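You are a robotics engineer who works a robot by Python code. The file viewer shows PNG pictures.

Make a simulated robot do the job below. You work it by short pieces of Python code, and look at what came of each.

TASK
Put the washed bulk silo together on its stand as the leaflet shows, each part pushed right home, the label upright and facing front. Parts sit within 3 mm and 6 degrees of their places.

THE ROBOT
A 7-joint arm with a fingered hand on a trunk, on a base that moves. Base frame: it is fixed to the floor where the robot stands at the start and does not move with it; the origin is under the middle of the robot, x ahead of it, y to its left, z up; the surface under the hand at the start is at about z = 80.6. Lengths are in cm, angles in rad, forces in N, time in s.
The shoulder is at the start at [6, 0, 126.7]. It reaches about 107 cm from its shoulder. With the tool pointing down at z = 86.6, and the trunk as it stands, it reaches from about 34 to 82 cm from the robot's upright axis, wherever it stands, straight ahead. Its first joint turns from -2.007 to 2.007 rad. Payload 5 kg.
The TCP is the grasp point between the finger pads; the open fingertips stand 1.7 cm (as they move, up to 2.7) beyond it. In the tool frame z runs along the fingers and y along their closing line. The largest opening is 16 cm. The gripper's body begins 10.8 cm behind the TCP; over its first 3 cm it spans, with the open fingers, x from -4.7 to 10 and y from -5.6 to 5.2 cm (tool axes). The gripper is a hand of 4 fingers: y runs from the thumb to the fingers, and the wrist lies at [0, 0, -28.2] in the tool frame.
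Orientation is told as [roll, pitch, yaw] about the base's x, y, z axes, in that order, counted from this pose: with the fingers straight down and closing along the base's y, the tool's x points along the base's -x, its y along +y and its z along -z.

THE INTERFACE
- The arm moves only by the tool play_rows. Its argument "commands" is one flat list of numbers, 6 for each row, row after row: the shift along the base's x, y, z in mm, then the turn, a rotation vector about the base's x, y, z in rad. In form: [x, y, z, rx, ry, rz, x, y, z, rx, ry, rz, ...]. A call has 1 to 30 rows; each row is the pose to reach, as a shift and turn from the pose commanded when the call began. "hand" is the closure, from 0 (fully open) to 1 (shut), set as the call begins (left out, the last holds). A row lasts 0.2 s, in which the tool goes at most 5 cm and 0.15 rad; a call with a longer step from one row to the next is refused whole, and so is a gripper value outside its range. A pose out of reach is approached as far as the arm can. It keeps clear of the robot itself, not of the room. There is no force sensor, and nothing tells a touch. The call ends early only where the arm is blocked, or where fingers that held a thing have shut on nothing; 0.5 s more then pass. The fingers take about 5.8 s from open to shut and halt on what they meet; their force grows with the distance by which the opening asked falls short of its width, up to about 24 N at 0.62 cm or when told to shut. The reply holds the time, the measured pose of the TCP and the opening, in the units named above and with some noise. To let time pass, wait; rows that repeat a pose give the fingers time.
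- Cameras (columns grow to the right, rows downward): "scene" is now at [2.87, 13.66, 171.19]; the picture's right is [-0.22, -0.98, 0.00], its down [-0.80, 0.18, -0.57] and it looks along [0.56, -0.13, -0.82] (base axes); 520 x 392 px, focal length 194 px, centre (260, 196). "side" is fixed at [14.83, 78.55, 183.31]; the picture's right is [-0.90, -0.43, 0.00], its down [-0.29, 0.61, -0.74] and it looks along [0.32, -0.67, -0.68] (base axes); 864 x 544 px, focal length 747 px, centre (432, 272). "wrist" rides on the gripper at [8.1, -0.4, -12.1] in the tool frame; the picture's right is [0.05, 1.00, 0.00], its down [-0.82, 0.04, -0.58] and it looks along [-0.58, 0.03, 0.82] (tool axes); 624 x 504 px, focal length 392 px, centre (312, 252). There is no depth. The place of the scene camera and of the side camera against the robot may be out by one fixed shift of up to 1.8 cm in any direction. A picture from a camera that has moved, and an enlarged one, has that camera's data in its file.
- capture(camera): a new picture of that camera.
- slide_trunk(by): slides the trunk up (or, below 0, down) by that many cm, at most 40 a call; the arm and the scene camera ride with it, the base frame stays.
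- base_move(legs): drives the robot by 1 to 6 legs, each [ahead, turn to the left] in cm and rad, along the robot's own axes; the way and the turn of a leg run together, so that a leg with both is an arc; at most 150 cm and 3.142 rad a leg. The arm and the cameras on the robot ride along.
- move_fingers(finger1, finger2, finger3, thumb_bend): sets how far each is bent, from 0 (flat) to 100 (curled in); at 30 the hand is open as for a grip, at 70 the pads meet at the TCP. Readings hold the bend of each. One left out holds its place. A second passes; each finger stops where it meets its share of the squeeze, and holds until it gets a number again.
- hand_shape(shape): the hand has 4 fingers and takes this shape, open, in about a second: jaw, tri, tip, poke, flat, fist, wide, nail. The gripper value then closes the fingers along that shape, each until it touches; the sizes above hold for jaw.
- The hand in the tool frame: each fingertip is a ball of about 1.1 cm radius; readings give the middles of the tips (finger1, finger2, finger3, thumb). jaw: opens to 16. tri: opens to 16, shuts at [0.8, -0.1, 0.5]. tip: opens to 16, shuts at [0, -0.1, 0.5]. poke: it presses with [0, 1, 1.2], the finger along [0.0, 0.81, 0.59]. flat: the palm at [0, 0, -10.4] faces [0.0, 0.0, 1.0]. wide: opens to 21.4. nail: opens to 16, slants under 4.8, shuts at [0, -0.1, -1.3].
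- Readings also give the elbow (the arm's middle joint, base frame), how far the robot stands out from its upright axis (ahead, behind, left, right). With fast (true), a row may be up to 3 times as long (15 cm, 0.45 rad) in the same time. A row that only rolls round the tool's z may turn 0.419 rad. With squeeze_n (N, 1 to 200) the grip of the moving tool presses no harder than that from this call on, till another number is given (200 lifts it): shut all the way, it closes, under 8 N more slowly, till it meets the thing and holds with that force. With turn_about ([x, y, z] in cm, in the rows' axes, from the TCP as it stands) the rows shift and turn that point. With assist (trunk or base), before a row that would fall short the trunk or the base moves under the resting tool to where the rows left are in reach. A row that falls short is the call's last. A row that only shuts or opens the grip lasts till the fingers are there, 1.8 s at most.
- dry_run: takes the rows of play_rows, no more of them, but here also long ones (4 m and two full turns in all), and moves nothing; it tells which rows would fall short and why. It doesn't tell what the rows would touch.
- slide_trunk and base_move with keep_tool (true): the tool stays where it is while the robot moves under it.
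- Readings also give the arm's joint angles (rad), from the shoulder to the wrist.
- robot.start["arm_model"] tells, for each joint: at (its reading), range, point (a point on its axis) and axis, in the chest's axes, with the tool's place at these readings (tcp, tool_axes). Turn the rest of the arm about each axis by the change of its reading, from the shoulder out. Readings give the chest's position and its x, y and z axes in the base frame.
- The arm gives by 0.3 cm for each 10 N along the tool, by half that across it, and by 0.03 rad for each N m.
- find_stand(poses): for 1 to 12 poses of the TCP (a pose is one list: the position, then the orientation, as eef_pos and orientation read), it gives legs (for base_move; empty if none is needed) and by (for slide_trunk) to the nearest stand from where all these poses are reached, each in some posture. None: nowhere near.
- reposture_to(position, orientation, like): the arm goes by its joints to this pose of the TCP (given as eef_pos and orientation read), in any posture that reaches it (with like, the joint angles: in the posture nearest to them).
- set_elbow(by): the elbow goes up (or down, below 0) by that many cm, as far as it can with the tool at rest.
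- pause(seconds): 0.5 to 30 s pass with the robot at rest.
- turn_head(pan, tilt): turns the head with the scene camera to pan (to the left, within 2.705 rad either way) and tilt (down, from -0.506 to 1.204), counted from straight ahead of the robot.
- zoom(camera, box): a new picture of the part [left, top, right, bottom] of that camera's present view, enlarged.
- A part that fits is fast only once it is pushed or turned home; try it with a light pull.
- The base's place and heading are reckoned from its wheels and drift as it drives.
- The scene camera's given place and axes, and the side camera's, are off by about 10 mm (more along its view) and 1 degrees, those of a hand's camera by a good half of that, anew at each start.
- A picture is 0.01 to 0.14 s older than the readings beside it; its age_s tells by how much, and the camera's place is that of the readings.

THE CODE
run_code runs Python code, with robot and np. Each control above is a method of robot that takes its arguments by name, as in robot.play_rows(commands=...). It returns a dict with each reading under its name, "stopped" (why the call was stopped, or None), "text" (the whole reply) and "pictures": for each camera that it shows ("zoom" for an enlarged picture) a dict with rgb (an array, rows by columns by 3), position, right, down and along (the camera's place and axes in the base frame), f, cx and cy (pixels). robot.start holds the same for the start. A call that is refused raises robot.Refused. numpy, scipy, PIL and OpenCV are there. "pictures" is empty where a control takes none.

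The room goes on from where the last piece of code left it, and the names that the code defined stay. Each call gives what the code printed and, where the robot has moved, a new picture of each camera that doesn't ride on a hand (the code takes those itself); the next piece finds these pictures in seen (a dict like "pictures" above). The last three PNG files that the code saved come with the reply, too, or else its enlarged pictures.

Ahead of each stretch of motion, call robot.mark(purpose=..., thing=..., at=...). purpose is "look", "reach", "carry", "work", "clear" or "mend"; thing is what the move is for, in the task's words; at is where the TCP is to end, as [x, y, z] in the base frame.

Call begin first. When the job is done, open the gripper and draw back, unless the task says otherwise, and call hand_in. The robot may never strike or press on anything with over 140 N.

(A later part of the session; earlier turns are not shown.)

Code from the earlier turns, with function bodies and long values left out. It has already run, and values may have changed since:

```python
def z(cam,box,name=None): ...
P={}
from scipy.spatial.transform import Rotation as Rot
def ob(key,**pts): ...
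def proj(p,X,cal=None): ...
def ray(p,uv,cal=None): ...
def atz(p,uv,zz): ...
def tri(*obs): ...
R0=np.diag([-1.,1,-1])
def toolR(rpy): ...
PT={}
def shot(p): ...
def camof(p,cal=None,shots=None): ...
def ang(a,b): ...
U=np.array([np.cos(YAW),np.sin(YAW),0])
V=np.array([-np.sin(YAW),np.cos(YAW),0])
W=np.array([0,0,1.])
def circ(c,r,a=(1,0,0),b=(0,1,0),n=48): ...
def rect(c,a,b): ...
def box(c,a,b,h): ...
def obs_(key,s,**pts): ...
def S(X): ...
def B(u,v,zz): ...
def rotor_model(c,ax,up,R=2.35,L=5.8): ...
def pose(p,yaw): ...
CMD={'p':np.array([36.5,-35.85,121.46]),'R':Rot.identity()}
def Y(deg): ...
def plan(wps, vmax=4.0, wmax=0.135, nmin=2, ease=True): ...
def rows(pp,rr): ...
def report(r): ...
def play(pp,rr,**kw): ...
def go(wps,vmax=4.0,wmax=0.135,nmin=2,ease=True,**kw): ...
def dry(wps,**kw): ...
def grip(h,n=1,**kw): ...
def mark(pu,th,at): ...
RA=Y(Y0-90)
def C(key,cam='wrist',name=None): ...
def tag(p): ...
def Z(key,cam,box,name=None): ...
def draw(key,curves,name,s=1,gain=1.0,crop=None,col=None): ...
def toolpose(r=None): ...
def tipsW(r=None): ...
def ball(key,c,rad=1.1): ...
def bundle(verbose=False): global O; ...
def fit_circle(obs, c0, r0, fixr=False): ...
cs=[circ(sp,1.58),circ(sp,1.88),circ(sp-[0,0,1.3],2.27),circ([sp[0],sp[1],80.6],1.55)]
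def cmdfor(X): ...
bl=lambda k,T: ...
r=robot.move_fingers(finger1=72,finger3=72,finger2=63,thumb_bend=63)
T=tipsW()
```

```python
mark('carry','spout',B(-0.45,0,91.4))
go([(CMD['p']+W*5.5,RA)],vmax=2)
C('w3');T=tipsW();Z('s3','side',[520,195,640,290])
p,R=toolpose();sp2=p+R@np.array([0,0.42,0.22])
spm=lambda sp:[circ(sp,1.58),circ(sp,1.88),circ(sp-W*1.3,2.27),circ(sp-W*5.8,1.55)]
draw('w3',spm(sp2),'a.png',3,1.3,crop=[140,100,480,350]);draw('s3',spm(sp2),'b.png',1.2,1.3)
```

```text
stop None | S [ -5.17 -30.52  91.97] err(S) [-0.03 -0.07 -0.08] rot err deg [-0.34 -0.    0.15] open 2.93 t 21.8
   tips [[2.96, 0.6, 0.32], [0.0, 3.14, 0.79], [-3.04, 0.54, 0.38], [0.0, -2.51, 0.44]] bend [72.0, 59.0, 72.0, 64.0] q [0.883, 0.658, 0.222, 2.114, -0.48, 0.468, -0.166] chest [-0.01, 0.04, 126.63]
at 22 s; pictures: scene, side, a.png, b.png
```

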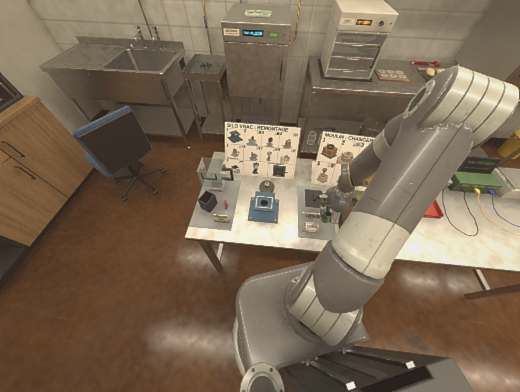

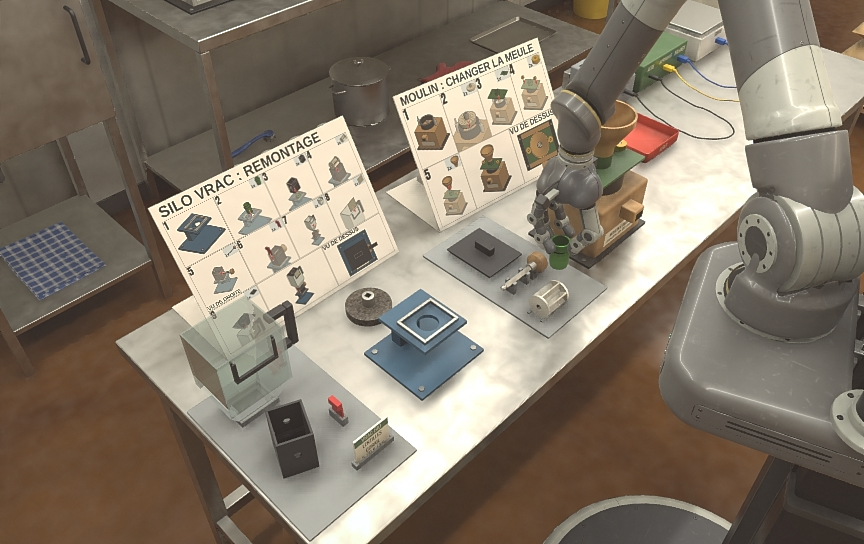

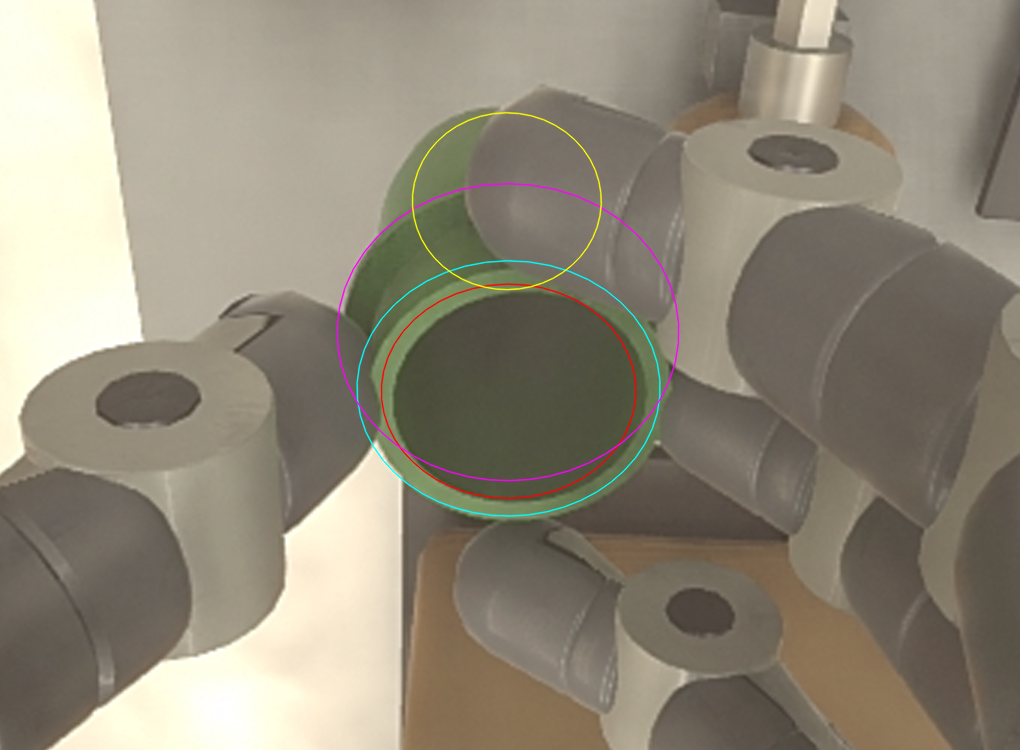

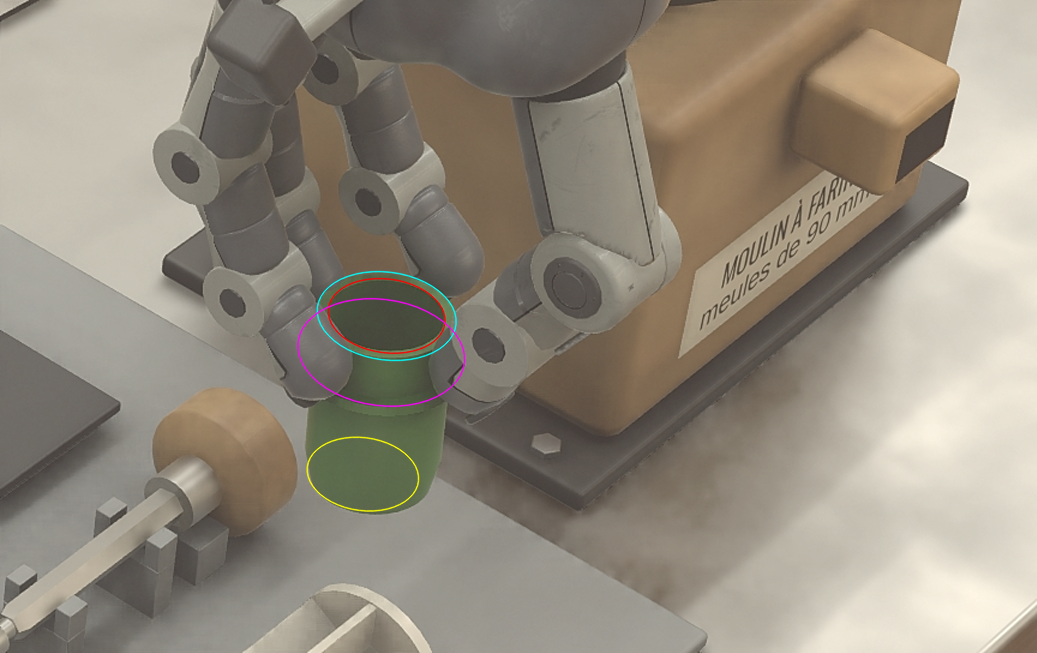

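```python
go([(B(-4.5,-26,97.5),RA),(B(-1.5,-8,99),RA),(cmdfor(B(-0.45,0,96.3)),RA)],vmax=3.5)
def around(key,cam,X,half):
    base={'side':P['s0'],'scene':P['c0']}.get(cam) or C('_tmp')
    uv=proj(base,X);H,Wd=base['rgb'].shape[:2];hh=half*H/Wd
    x=np.clip(uv[0],half,Wd-half);y=np.clip(uv[1],hh,H-hh)
    return Z(key,cam,[x-half,y-hh,x+half,y+hh])
C('w4');around('s4','side',B(0,0,91),72);around('c4','scene',B(0,0,91),43)
p,R=toolpose();sp2=p+R@np.array([-0.08,0.55,0.25])
zp=PT['tFL'][2]
stand=[circ(B(0,0,zp),1.95),rect(B(0,0,zp+.7),U*3.45,V*4.1)]
draw('w4',spm(sp2)+stand,'a.png',2,1.3);draw('s4',spm(sp2)+stand,'b.png',1.4,1.3);draw('c4',spm(sp2)+stand,'c.png',2,1.3)
```

```text
stop None | S [-0.46  0.11 96.4 ] err(S) [0.08 0.06 0.  ] rot err deg [0.06 0.17 0.27] open 2.94 t 24.7
   tips [[2.96, 0.6, 0.32], [0.0, 3.14, 0.79], [-3.04, 0.54, 0.38], [0.0, -2.51, 0.44]] bend [72.0, 59.0, 72.0, 64.0] q [0.283, 0.628, 0.309, 1.997, -0.504, 0.658, 0.414] chest [-0.0, 0.05, 126.67]
at 25 s; pictures: scene, side, a.png, b.png, c.png
```

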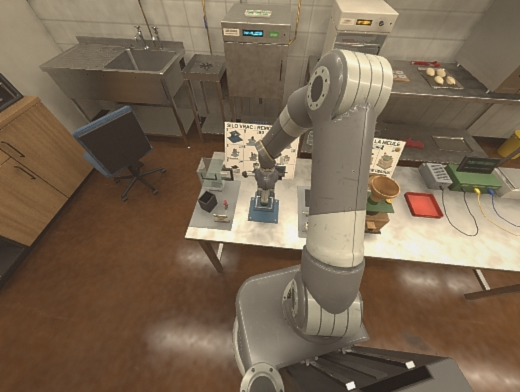

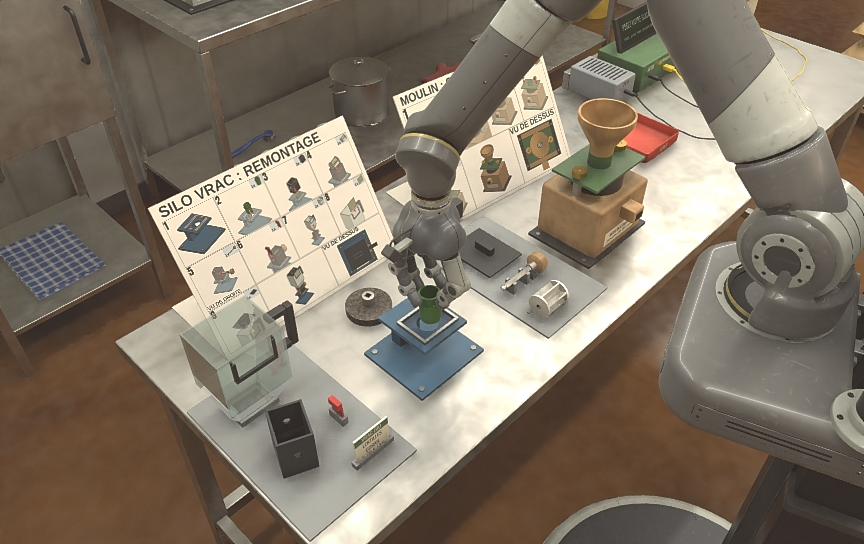

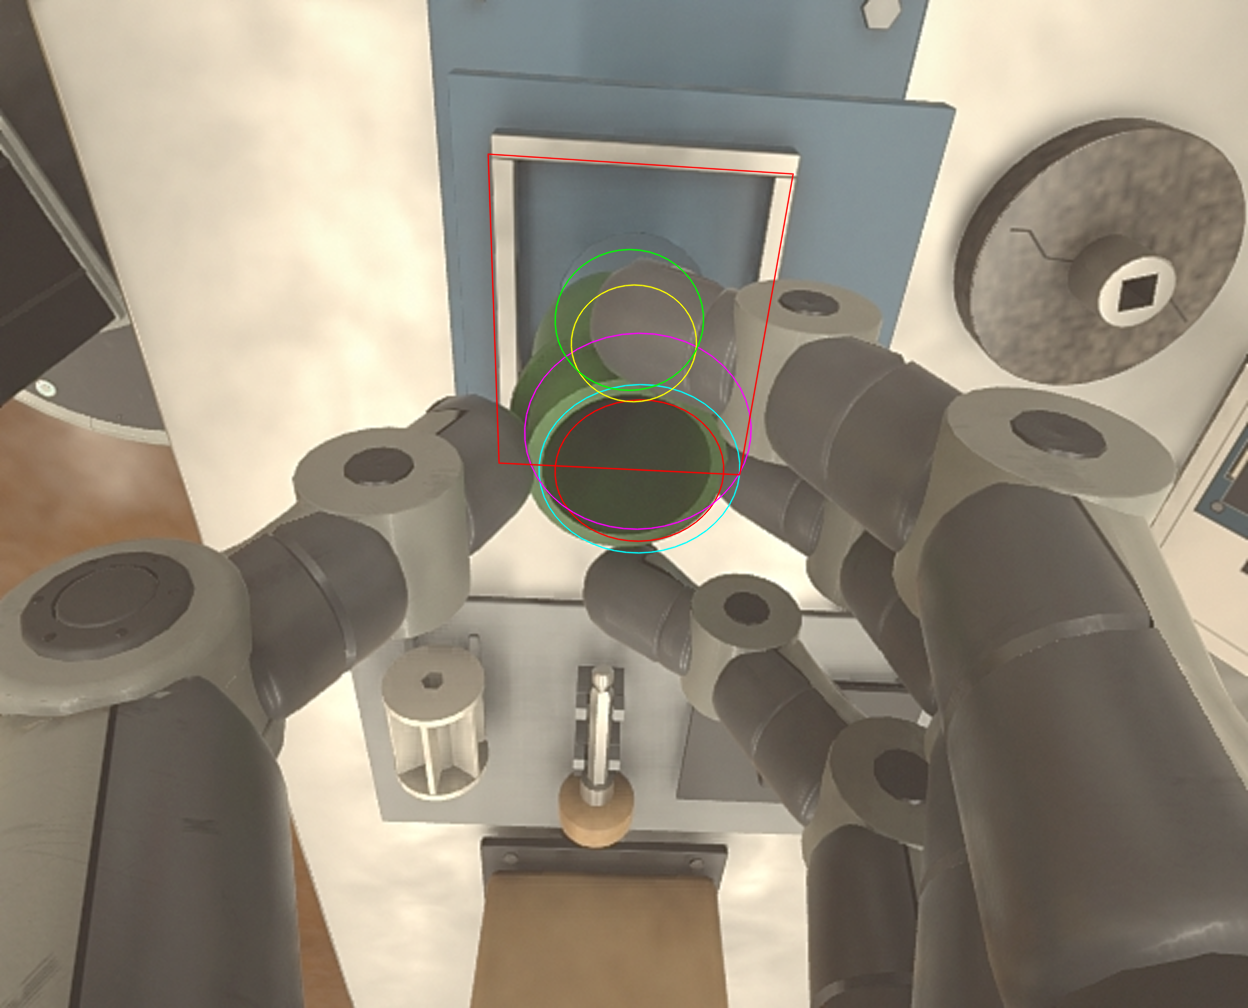

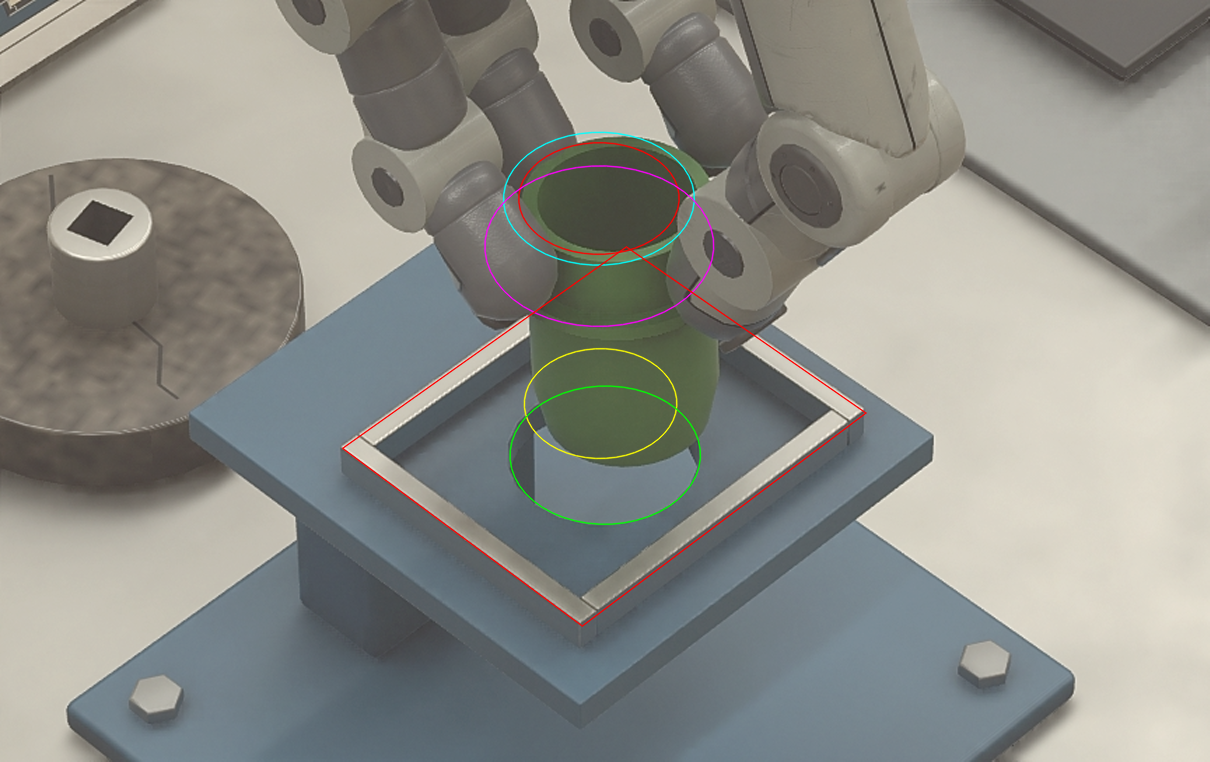

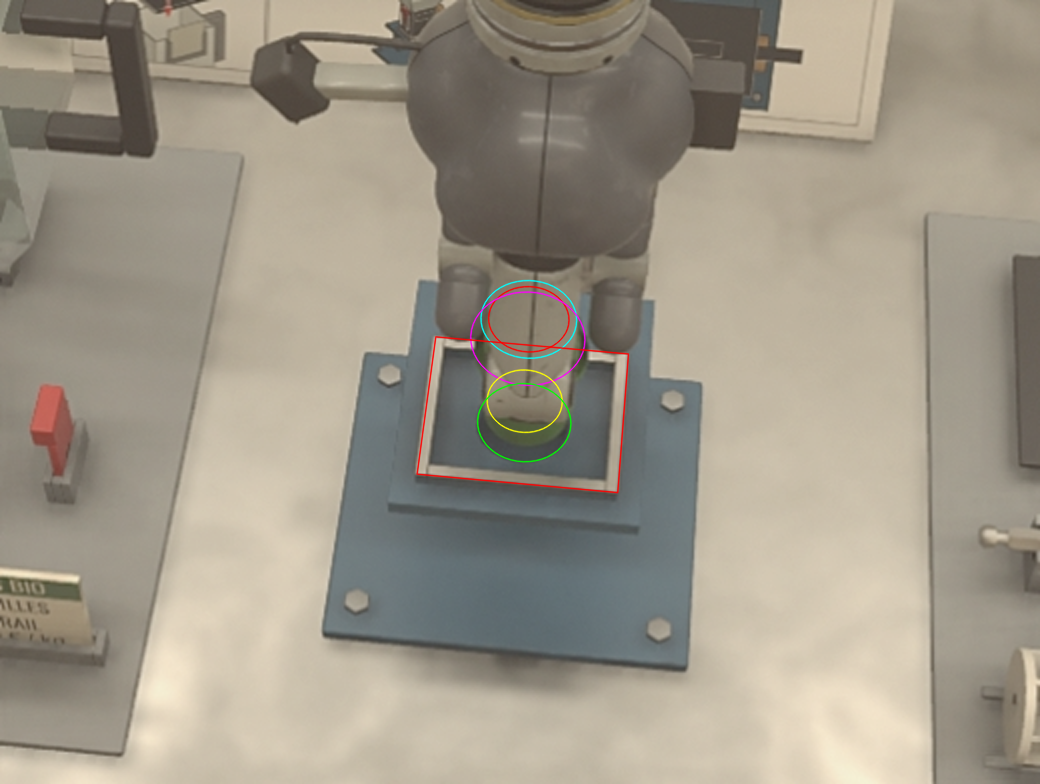

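```python
for k in ['w1','w2','w3','w4']:
    p,R=toolpose(P[k]['last']);Rc=np.array([P[k]['right'],P[k]['down'],P[k]['along']]).T
    pc,Rcm=P[k]['cmd'];Rcm=Rcm.as_matrix()@R0
    print(k,R.T@(P[k]['position']-p),np.degrees(Rot.from_matrix(R.T@Rc).as_rotvec()),'| vs cmd',Rcm.T@(P[k]['position']-pc),np.degrees(Rot.from_matrix(Rcm.T@Rc).as_rotvec()))
Z('w4a','wrist',[200,0,512,252]);Z('w4b','wrist',[160,280,420,490])
draw('w4a',[],'a.png',2,1.1);draw('w4b',[],'b.png',2,1.0)
```

```text
w1 [  7.97  -0.44 -12.14] [-28.12 -26.69  83.96] | vs cmd [  7.98  -0.33 -12.09] [-28.16 -26.98  83.83]
w2 [  8.08  -0.25 -12.28] [-28.21 -26.71  84.01] | vs cmd [  8.07  -0.15 -12.12] [-28.36 -26.88  83.8 ]
w3 [  8.01  -0.18 -12.27] [-28.12 -26.59  84.05] | vs cmd [  8.01  -0.23 -12.14] [-28.41 -26.82  83.84]
w4 [  8.12  -0.42 -12.19] [-28.14 -26.69  84.17] | vs cmd [  8.16  -0.34 -12.2 ] [-28.01 -26.69  83.87]
at 25 s; pictures: a.png, b.png
```

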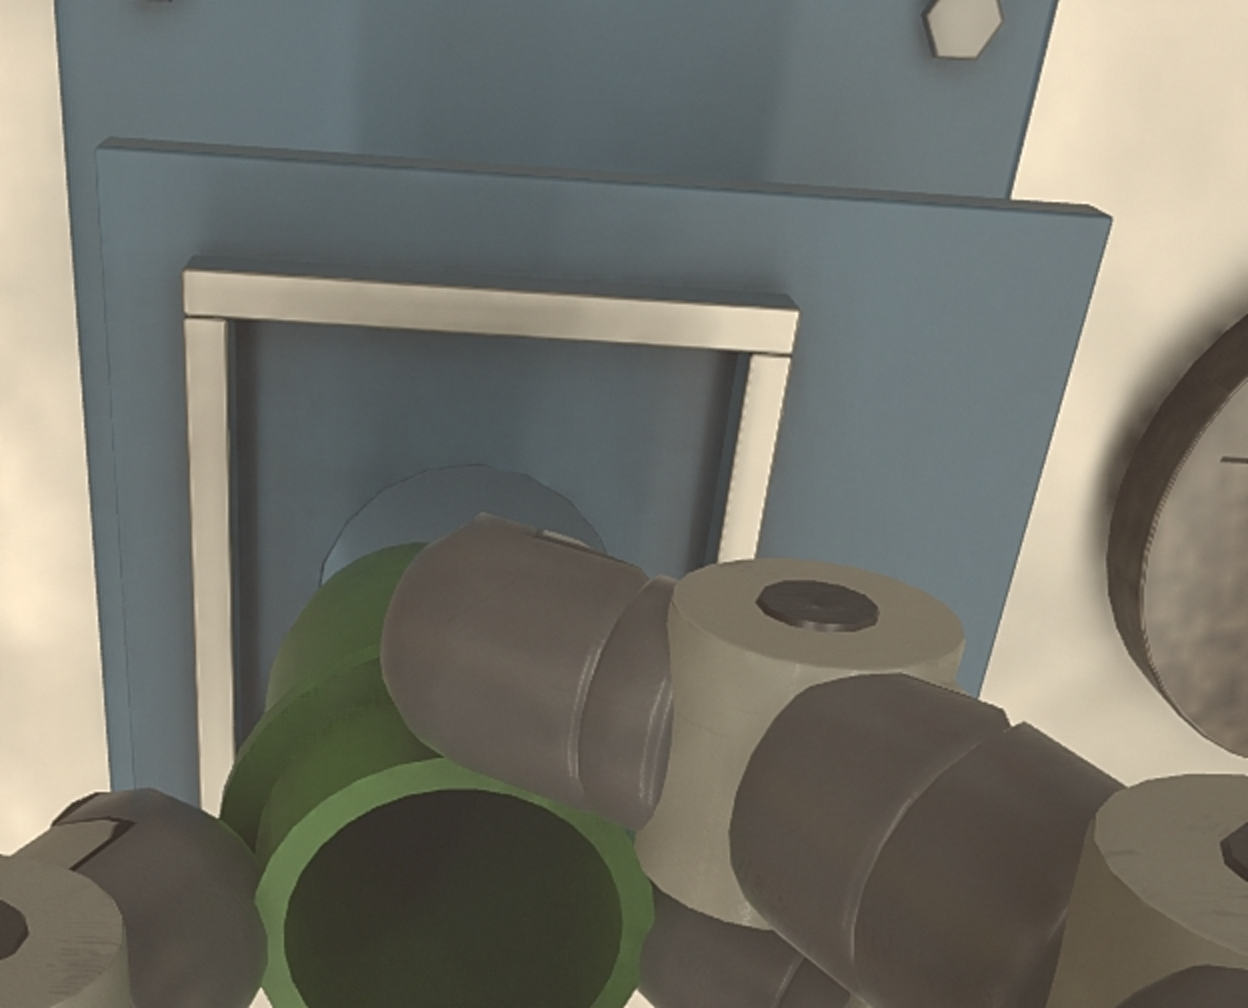

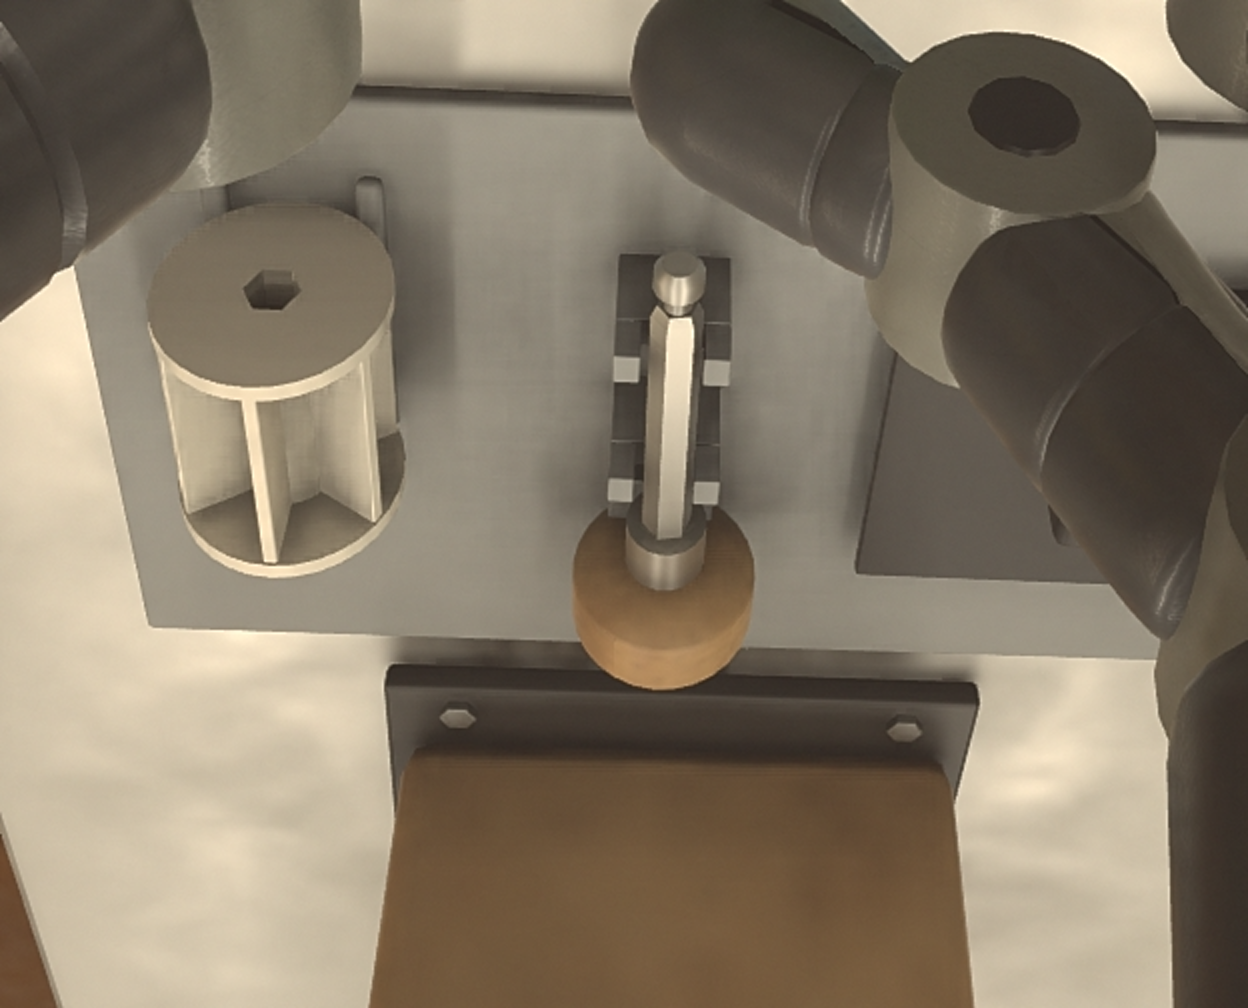

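```python
obs_('w4a',2,bBL=(965,25),tFL=(96,149),tBL=(1112,217),fFL=(184,269),fBL=(799,311))
obs_('w4b',2,mRFR=(148,627),lFR=(856,573),mbF=(458,718),mbB=(904,731),suLF=(626,368),suLB=(716,371),suRF=(620,490),suRB=(706,493))
obs_('w4',2,stone=(1137,292))
obs_('s4',1.4,stone=(99,222),fBL=(343,448),fFL=(581,627),fFR=(864,413),bBL=(157,695),bFR=(986,660),tBL=(189,415),tFL=(580,704),tFR=(934,437))
obs_('c4',2,bBL=(389,374),bBR=(673,400),bFL=(357,601),bFR=(659,629),mRBL=(926,213),mLFR=(122,754),lBL=(1014,256))
bundle()
x,e=fit_circle([('w4a',np.array([(285,930),(622,918),(460,790),(350,823),(560,820)])/2),('w4',np.array([(628,534)])/2),('s4',np.array([(538,200),(617,145),(615,252),(560,240),(670,160)])/1.4)],B(0,0,96),1.58)
print(x,S(x[:3]),e)
sp2=x[:3];zp=PT['tFL'][2]
stand=[circ(B(0,0,zp),1.95),rect(B(0,0,zp+.7),U*3.45,V*4.1)]
spm=lambda sp:[circ(sp,1.58),circ(sp-W*1.3,2.27),circ(sp-W*4.5,1.86),circ(sp-W*5.8,1.6)]
draw('w4a',spm(sp2)+stand,'a.png',2,1.3);draw('s4',spm(sp2)+stand,'b.png',1.4,1.3);draw('s_rot',spm(PT['spout']),'c.png',2,1.3,crop=[500,50,800,350])
```

```text
rms 0.6840431542922781 O [55.42 -1.09  0.  ] plate z 88.87073162508007 mat z 80.46829331250254 yaw -18.915988595978035 -18.86692312872907
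side [-1.19  0.48  0.42] [-0.03 -0.14 -0.02]
scene [-0.5  -0.58  0.19] [0.35 0.7  0.04]
wrist [ 0.08 -0.02  0.07] [-0.45  0.69 -0.09]
  s15 [ 0.   -0.    0.01] [ 0.01  0.01 -0.01]
  w0 [ 0.02  0.01 -0.04] [-0.01  0.05  0.01]
  w15 [-0.02  0.06  0.02] [-0.11 -0.01 -0.06]
  w2 [ 0.07 -0.02  0.  ] [0.05 0.04 0.05]
  w4 [-0.06 -0.05  0.02] [ 0.03 -0.05 -0.01]
  res s_stand fFL [-2.53  0.86]
  res c_stand fFR [-2.64 -1.2 ]
  res c_hand f3_0 [-0.4   3.06]
  res c_hand f2_0 [0.49 2.45]
  res c_hand f1_0 [0.8  2.57]
[55.13 -1.13 96.29  1.55] [-0.25 -0.13 96.29] 0.062140193840224844
at 25 s; pictures: a.png, b.png, c.png
```

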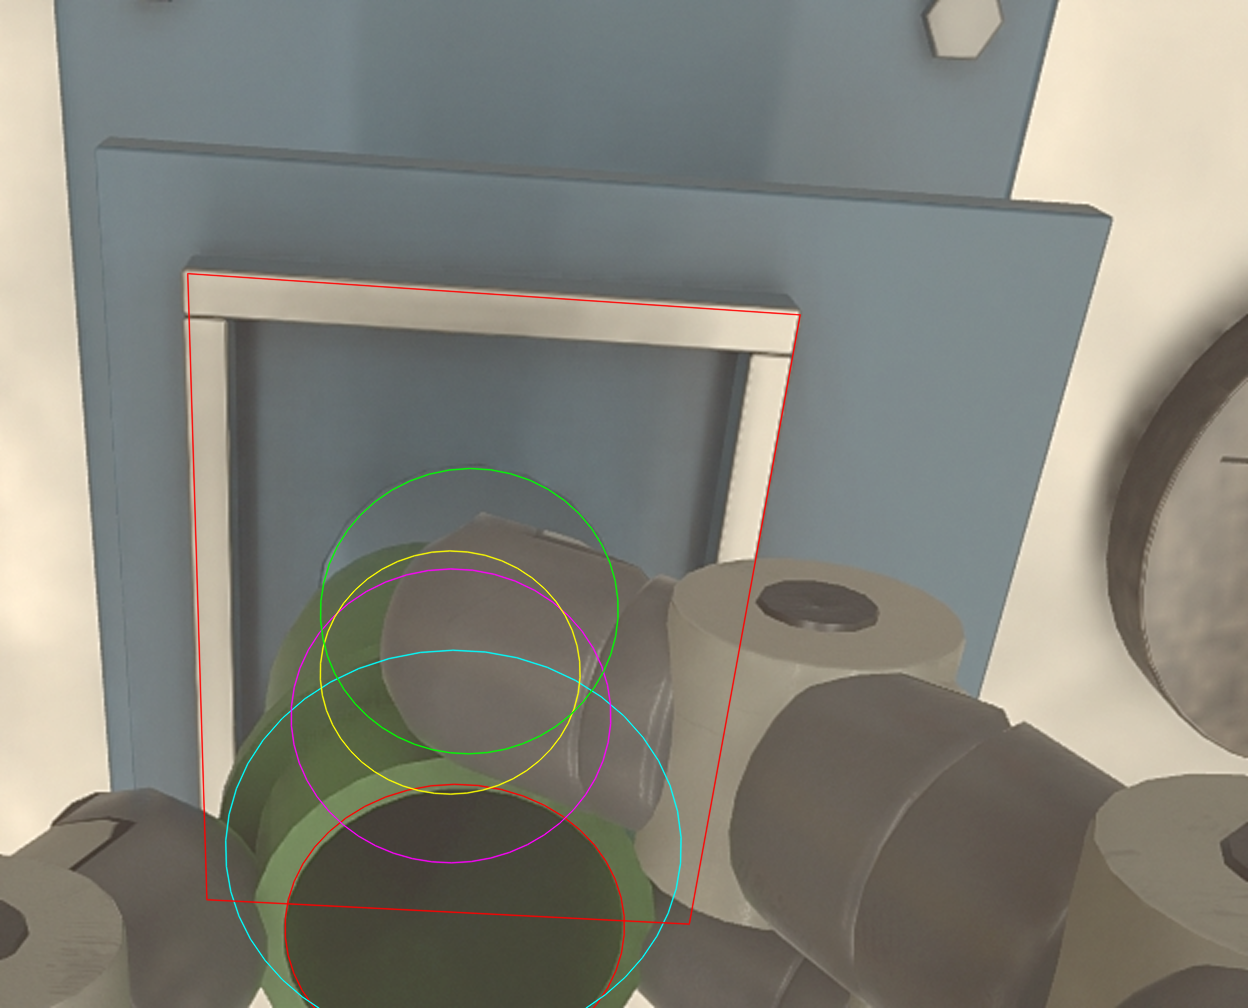

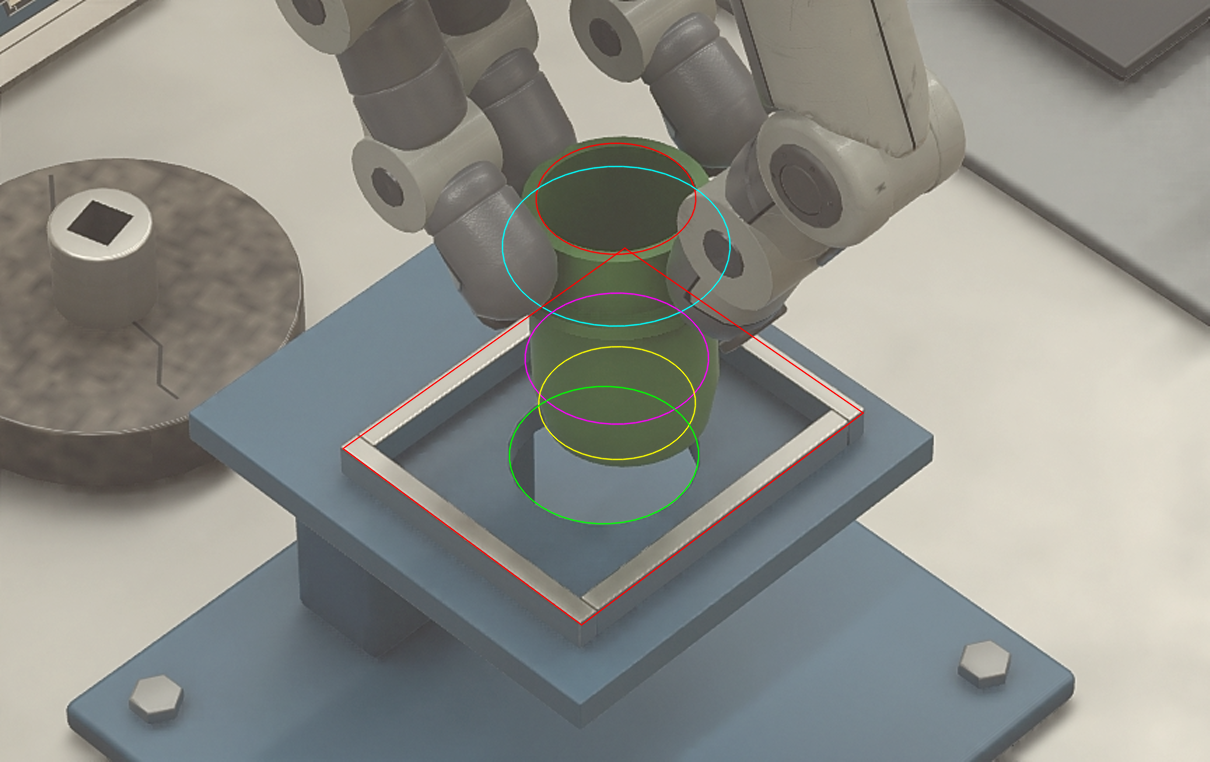

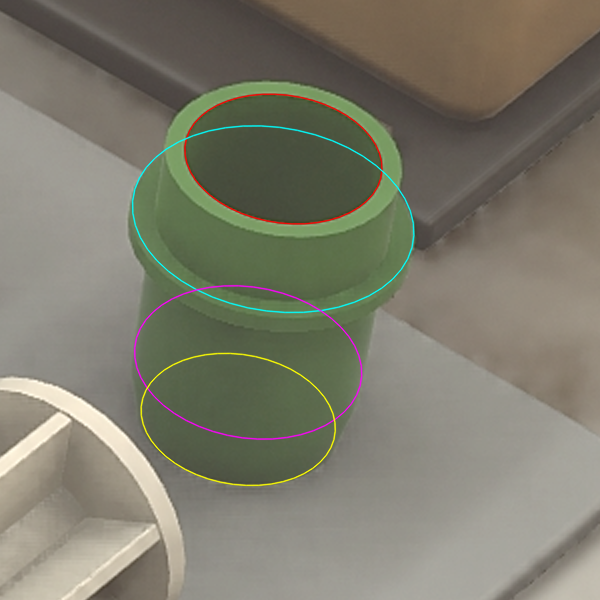

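```python
def RS(du,dv,dw): return Rot.from_rotvec(np.radians(du*U+dv*V+dw*W))
R1=RS(-0.8,-3,0)*RA
p=CMD['p']+U*0.25+V*0.13
go([(p-W*1.0,R1),(p-W*4.75,R1)],vmax=1.0,wmax=0.04)
around('s4','side',B(0,0,91),72);draw('s4',stand,'a.png',1,1.3)
mark('clear','spout',CMD['p'])
r=robot.move_fingers(finger2=57,thumb_bend=60);report(r)
C('w5');around('s5','side',B(0,0,91),72)
seat=B(0,0,zp+1.65)
draw('w5',spm(seat)[:2]+stand[1:],'b.png',2,1.3);draw('s5',spm(seat)[:2]+stand[1:],'c.png',1.4,1.3)
```

```text
stop None | S [-0.32  0.12 91.65] err(S) [0.06 0.22 0.  ] rot err deg [0.05 0.14 0.23] open 2.94 t 26.6
   tips [[2.96, 0.6, 0.32], [0.05, 3.06, 0.81], [-3.04, 0.54, 0.38], [0.0, -2.51, 0.44]] bend [72.0, 60.0, 72.0, 64.0] q [0.187, 0.709, 0.213, 2.014, -0.541, 0.485, 0.559] chest [-0.0, 0.05, 126.67]
stop None | S [-0.34  0.1  91.62] err(S) [ 0.04  0.2  -0.03] rot err deg [-0.    0.08  0.12] open 3.48 t 27.5
   tips [[3.0, 0.65, 0.39], [0.0, 3.84, 0.7], [-3.04, 0.54, 0.38], [-0.02, -3.3, 0.42]] bend [72.0, 56.0, 72.0, 60.0] q [0.187, 0.709, 0.213, 2.016, -0.541, 0.483, 0.56] chest [-0.0, 0.05, 126.67]
at 28 s; pictures: scene, side, a.png, b.png, c.png
```

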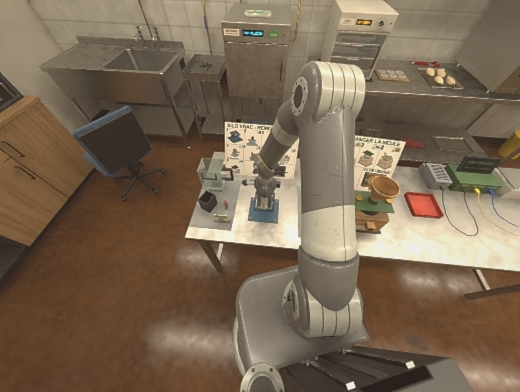

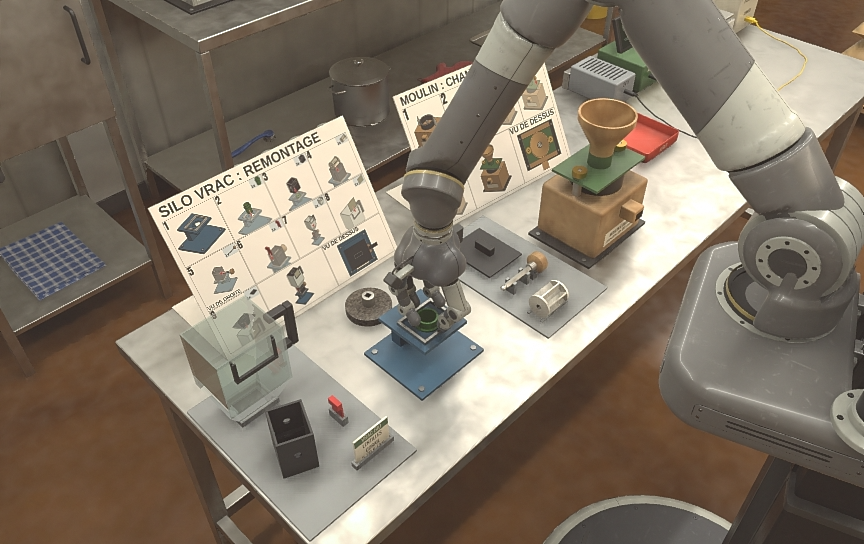

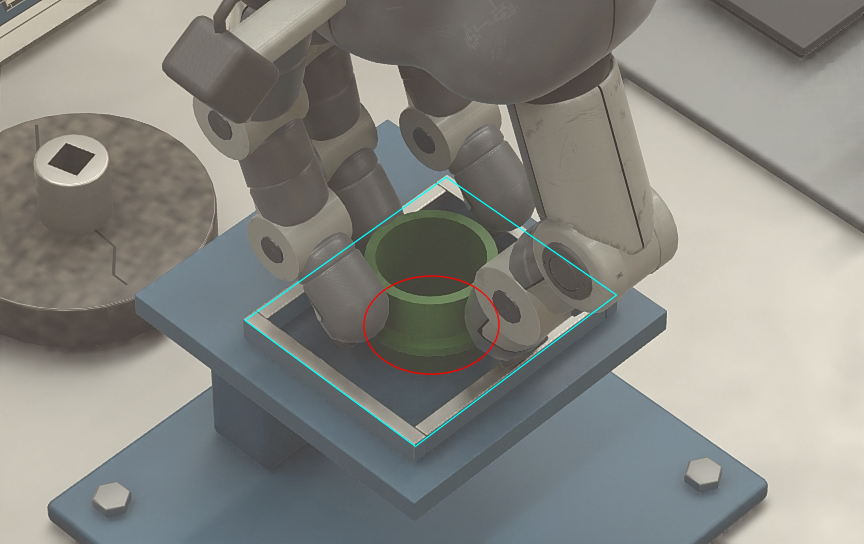

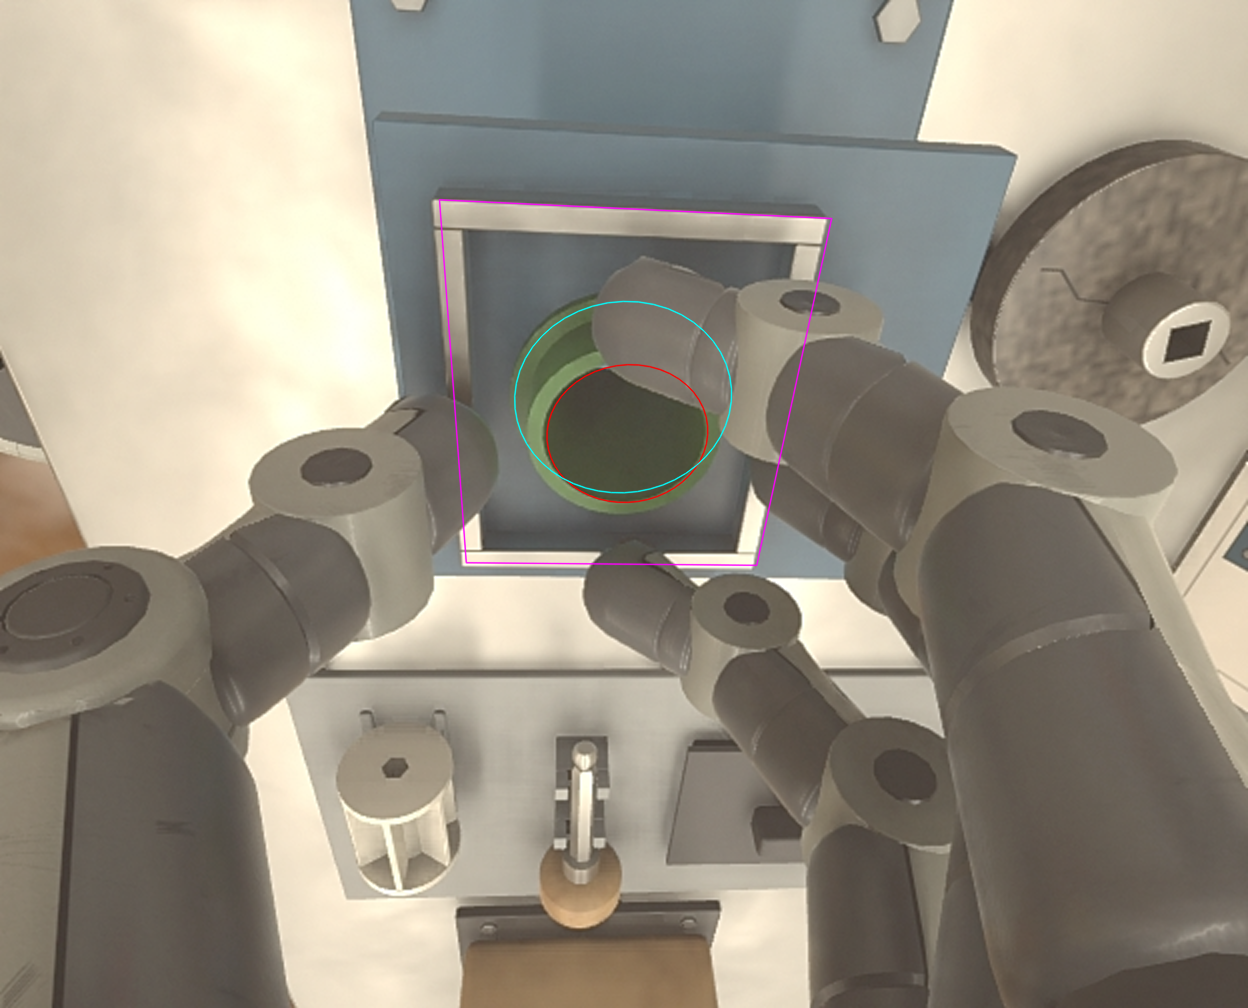

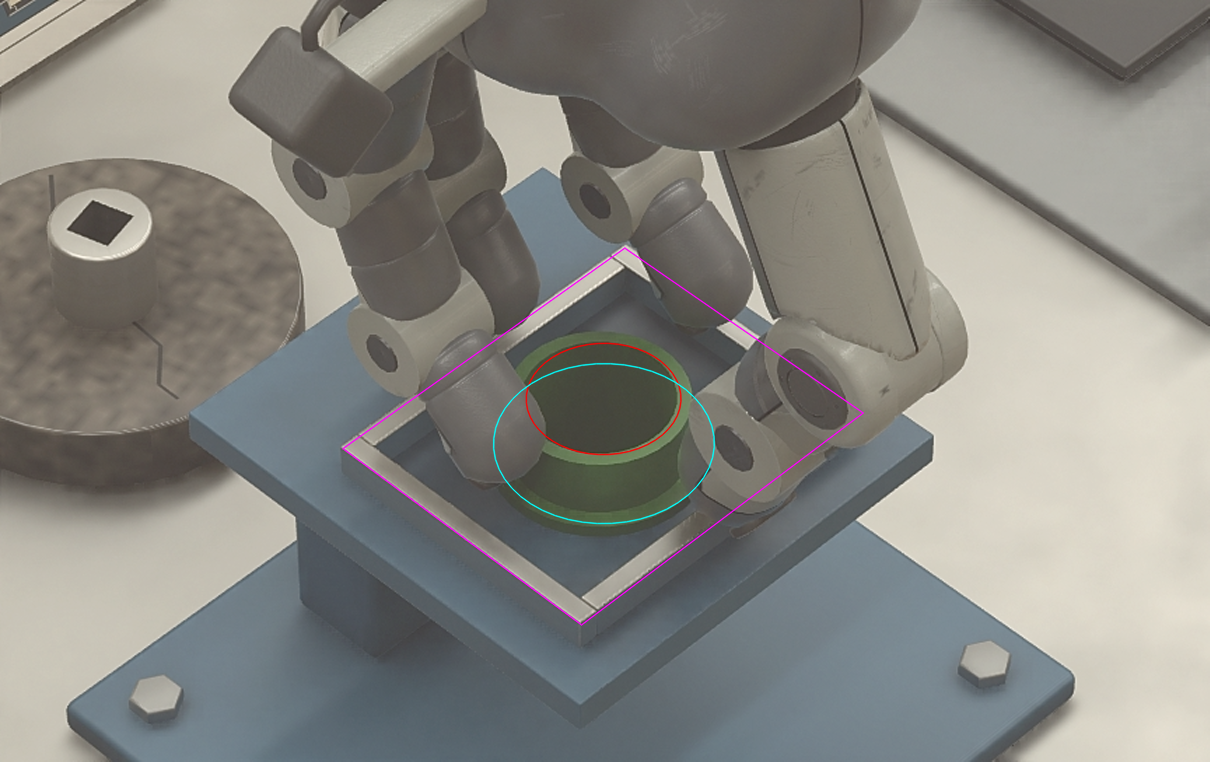

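```python
def TR(yaw,tilt=0,pitch=0): return Y(yaw)*Rot.from_euler('y',np.radians(pitch))*Rot.from_euler('x',np.radians(tilt))
hc=np.mean([PT[n] for n in['hA','hB','hC','hD']],0)
hy=np.mean([ang(PT['hC'],PT['hB']),ang(PT['hD'],PT['hA']),ang(PT['hB'],PT['hA'])-90,ang(PT['hC'],PT['hD'])-90])
print(S(hc),hy)
mark('clear','spout',CMD['p']+W*4.5)
go([(CMD['p']+W*2.5,None),(CMD['p']+W*4.5+V*1.0,TR(-104))],vmax=2.5)
mark('reach','housing',hc-W*0.9)
r=robot.hand_shape(shape='jaw');report(r)
RH=TR(hy,1.9)
w=[(B(-2,10,101),TR(-82,1)),(B(-2,24,102),TR(-50,1.9)),(hc+W*9-U*0.7,RH),(hc+W*4.5,RH)]
dry(w)
go(w,hand=0.5)
C('w6');around('s6','side',hc+W*4,80)
hm=lambda: [np.array([PT[n] for n in['hA','hB','hC','hD','hA']])]
draw('w6',hm(),'a.png',2,1.5);draw('s6',hm(),'b.png',1.4,1.3)
```

```text
[ 0.15 29.79 89.21] -41.639596871784796
stop None | S [-0.26  0.95 96.12] err(S) [ 0.12  0.05 -0.03] rot err deg [-0.11 -0.07 -0.22] open 3.49 t 28.5
   tips [[3.0, 0.65, 0.39], [0.0, 3.84, 0.7], [-3.04, 0.54, 0.38], [-0.02, -3.3, 0.42]] bend [72.0, 56.0, 72.0, 60.0] q [0.262, 0.642, 0.312, 1.979, -0.524, 0.663, 0.368] chest [0.01, 0.04, 126.67]
stop None | S [-0.26  0.94 96.11] err(S) [ 0.13  0.04 -0.04] rot err deg [-0.11 -0.07 -0.34] open 15.84 t 29.4
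   tips [[3.0, 8.14, 0.84], [-0.06, 8.68, 0.69], [-3.02, 8.57, 0.85], [0.01, -8.88, 0.43]] bend [34.0, 32.0, 32.0, 32.0] q [0.264, 0.642, 0.312, 1.977, -0.522, 0.663, 0.368] chest [-0.0, 0.04, 126.67]
13 every row is in reach
fingertips at the last pose, as now bent (base frame): [[68.6, 35.3, 93.0], [71.1, 33.6, 93.3], [73.2, 31.4, 93.2], [59.4, 20.4, 92.9]]
stop None | S [ 0.14 29.62 93.71] err(S) [-0.   -0.17  0.  ] rot err deg [ 0.11  0.14 -0.07] open 8.01 t 32.5
   tips [[2.94, 5.01, 0.61], [0.04, 5.02, 0.56], [-2.99, 5.01, 0.62], [-0.01, -5.38, 0.44]] bend [50.0, 50.0, 50.0, 50.0] q [-0.082, 1.007, 0.529, 1.415, -0.843, 0.984, -0.323] chest [-0.0, 0.04, 126.69]
at 33 s; pictures: scene, side, a.png, b.png
```

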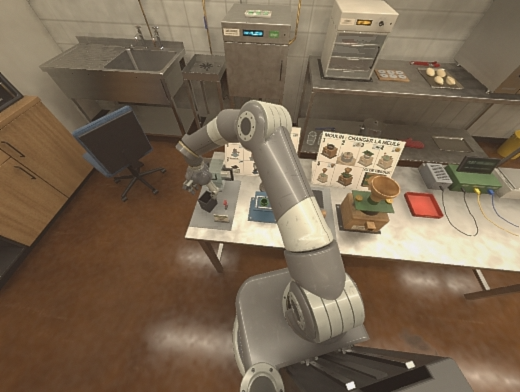

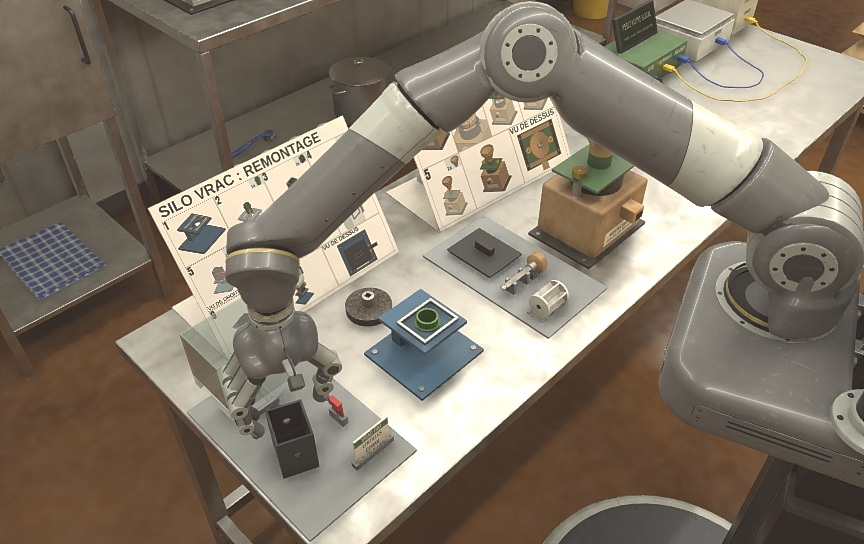

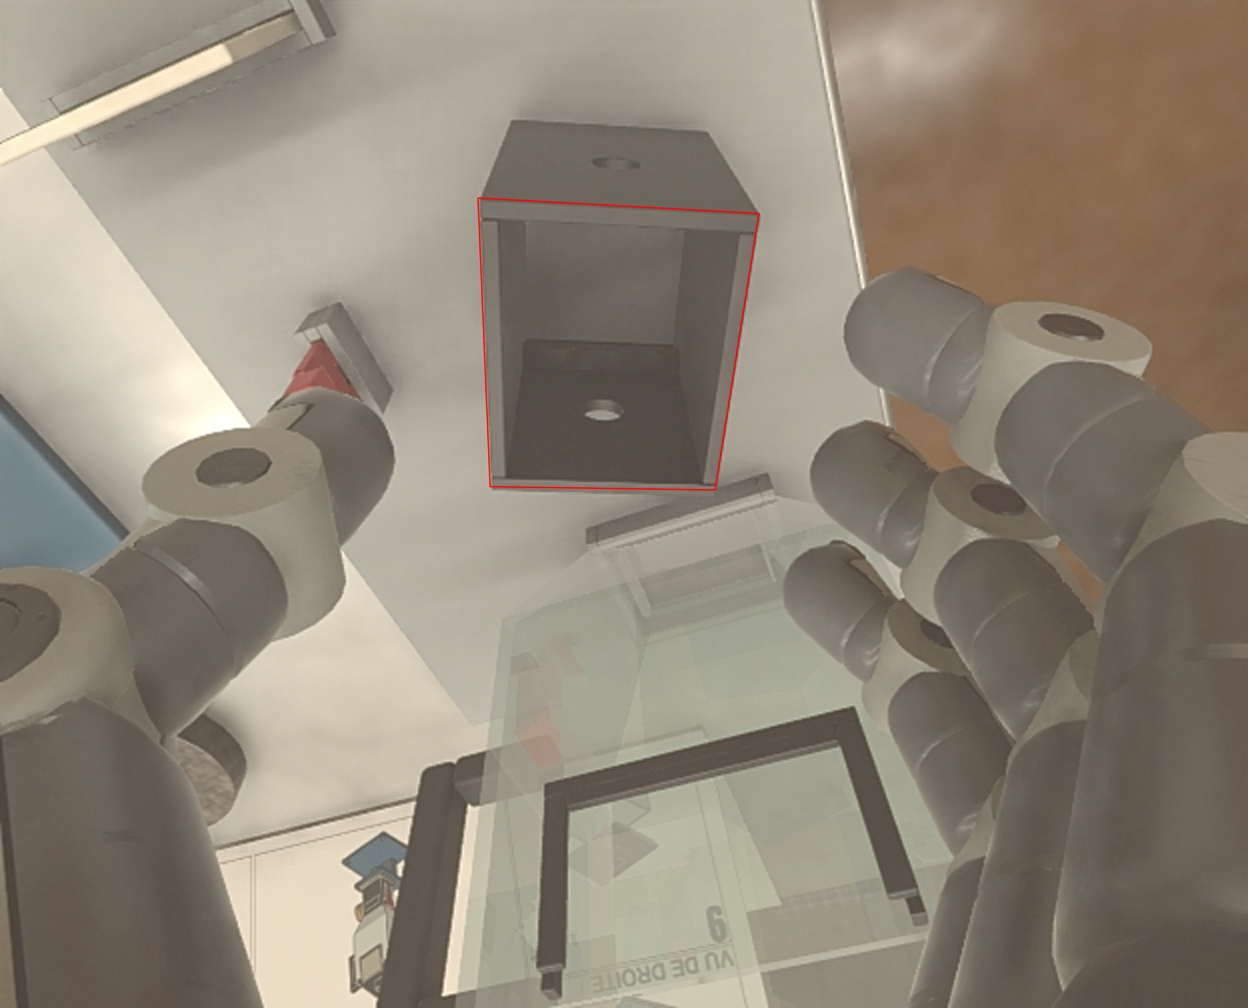

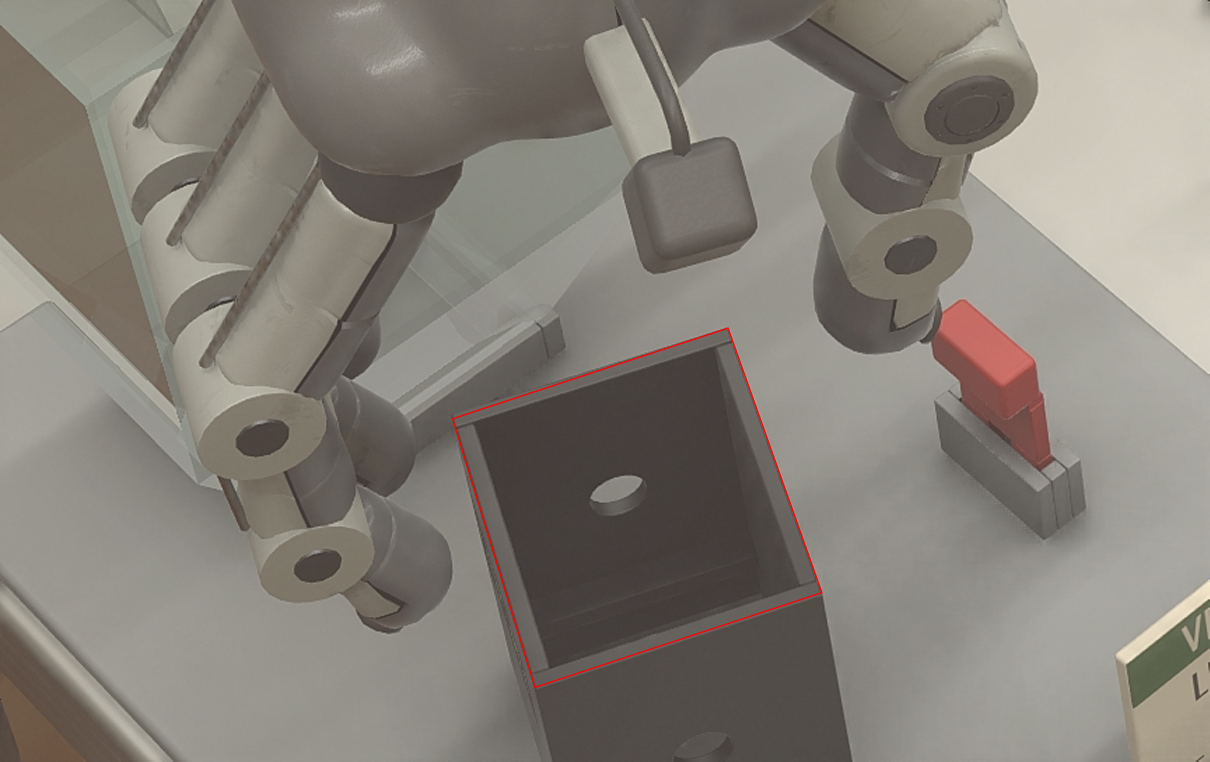

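```python
Z('w6a','wrist',[180,50,432,254]);Z('w6b','wrist',[250,335,470,504]);Z('w6c','wrist',[0,0,270,218])
draw('w6a',[],'a.png',2,1.8);draw('w6b',[],'b.png',2,1.2);draw('w6c',[],'c.png',2,1.0)
```

```text
at 33 s; pictures: a.png, b.png, c.png
```

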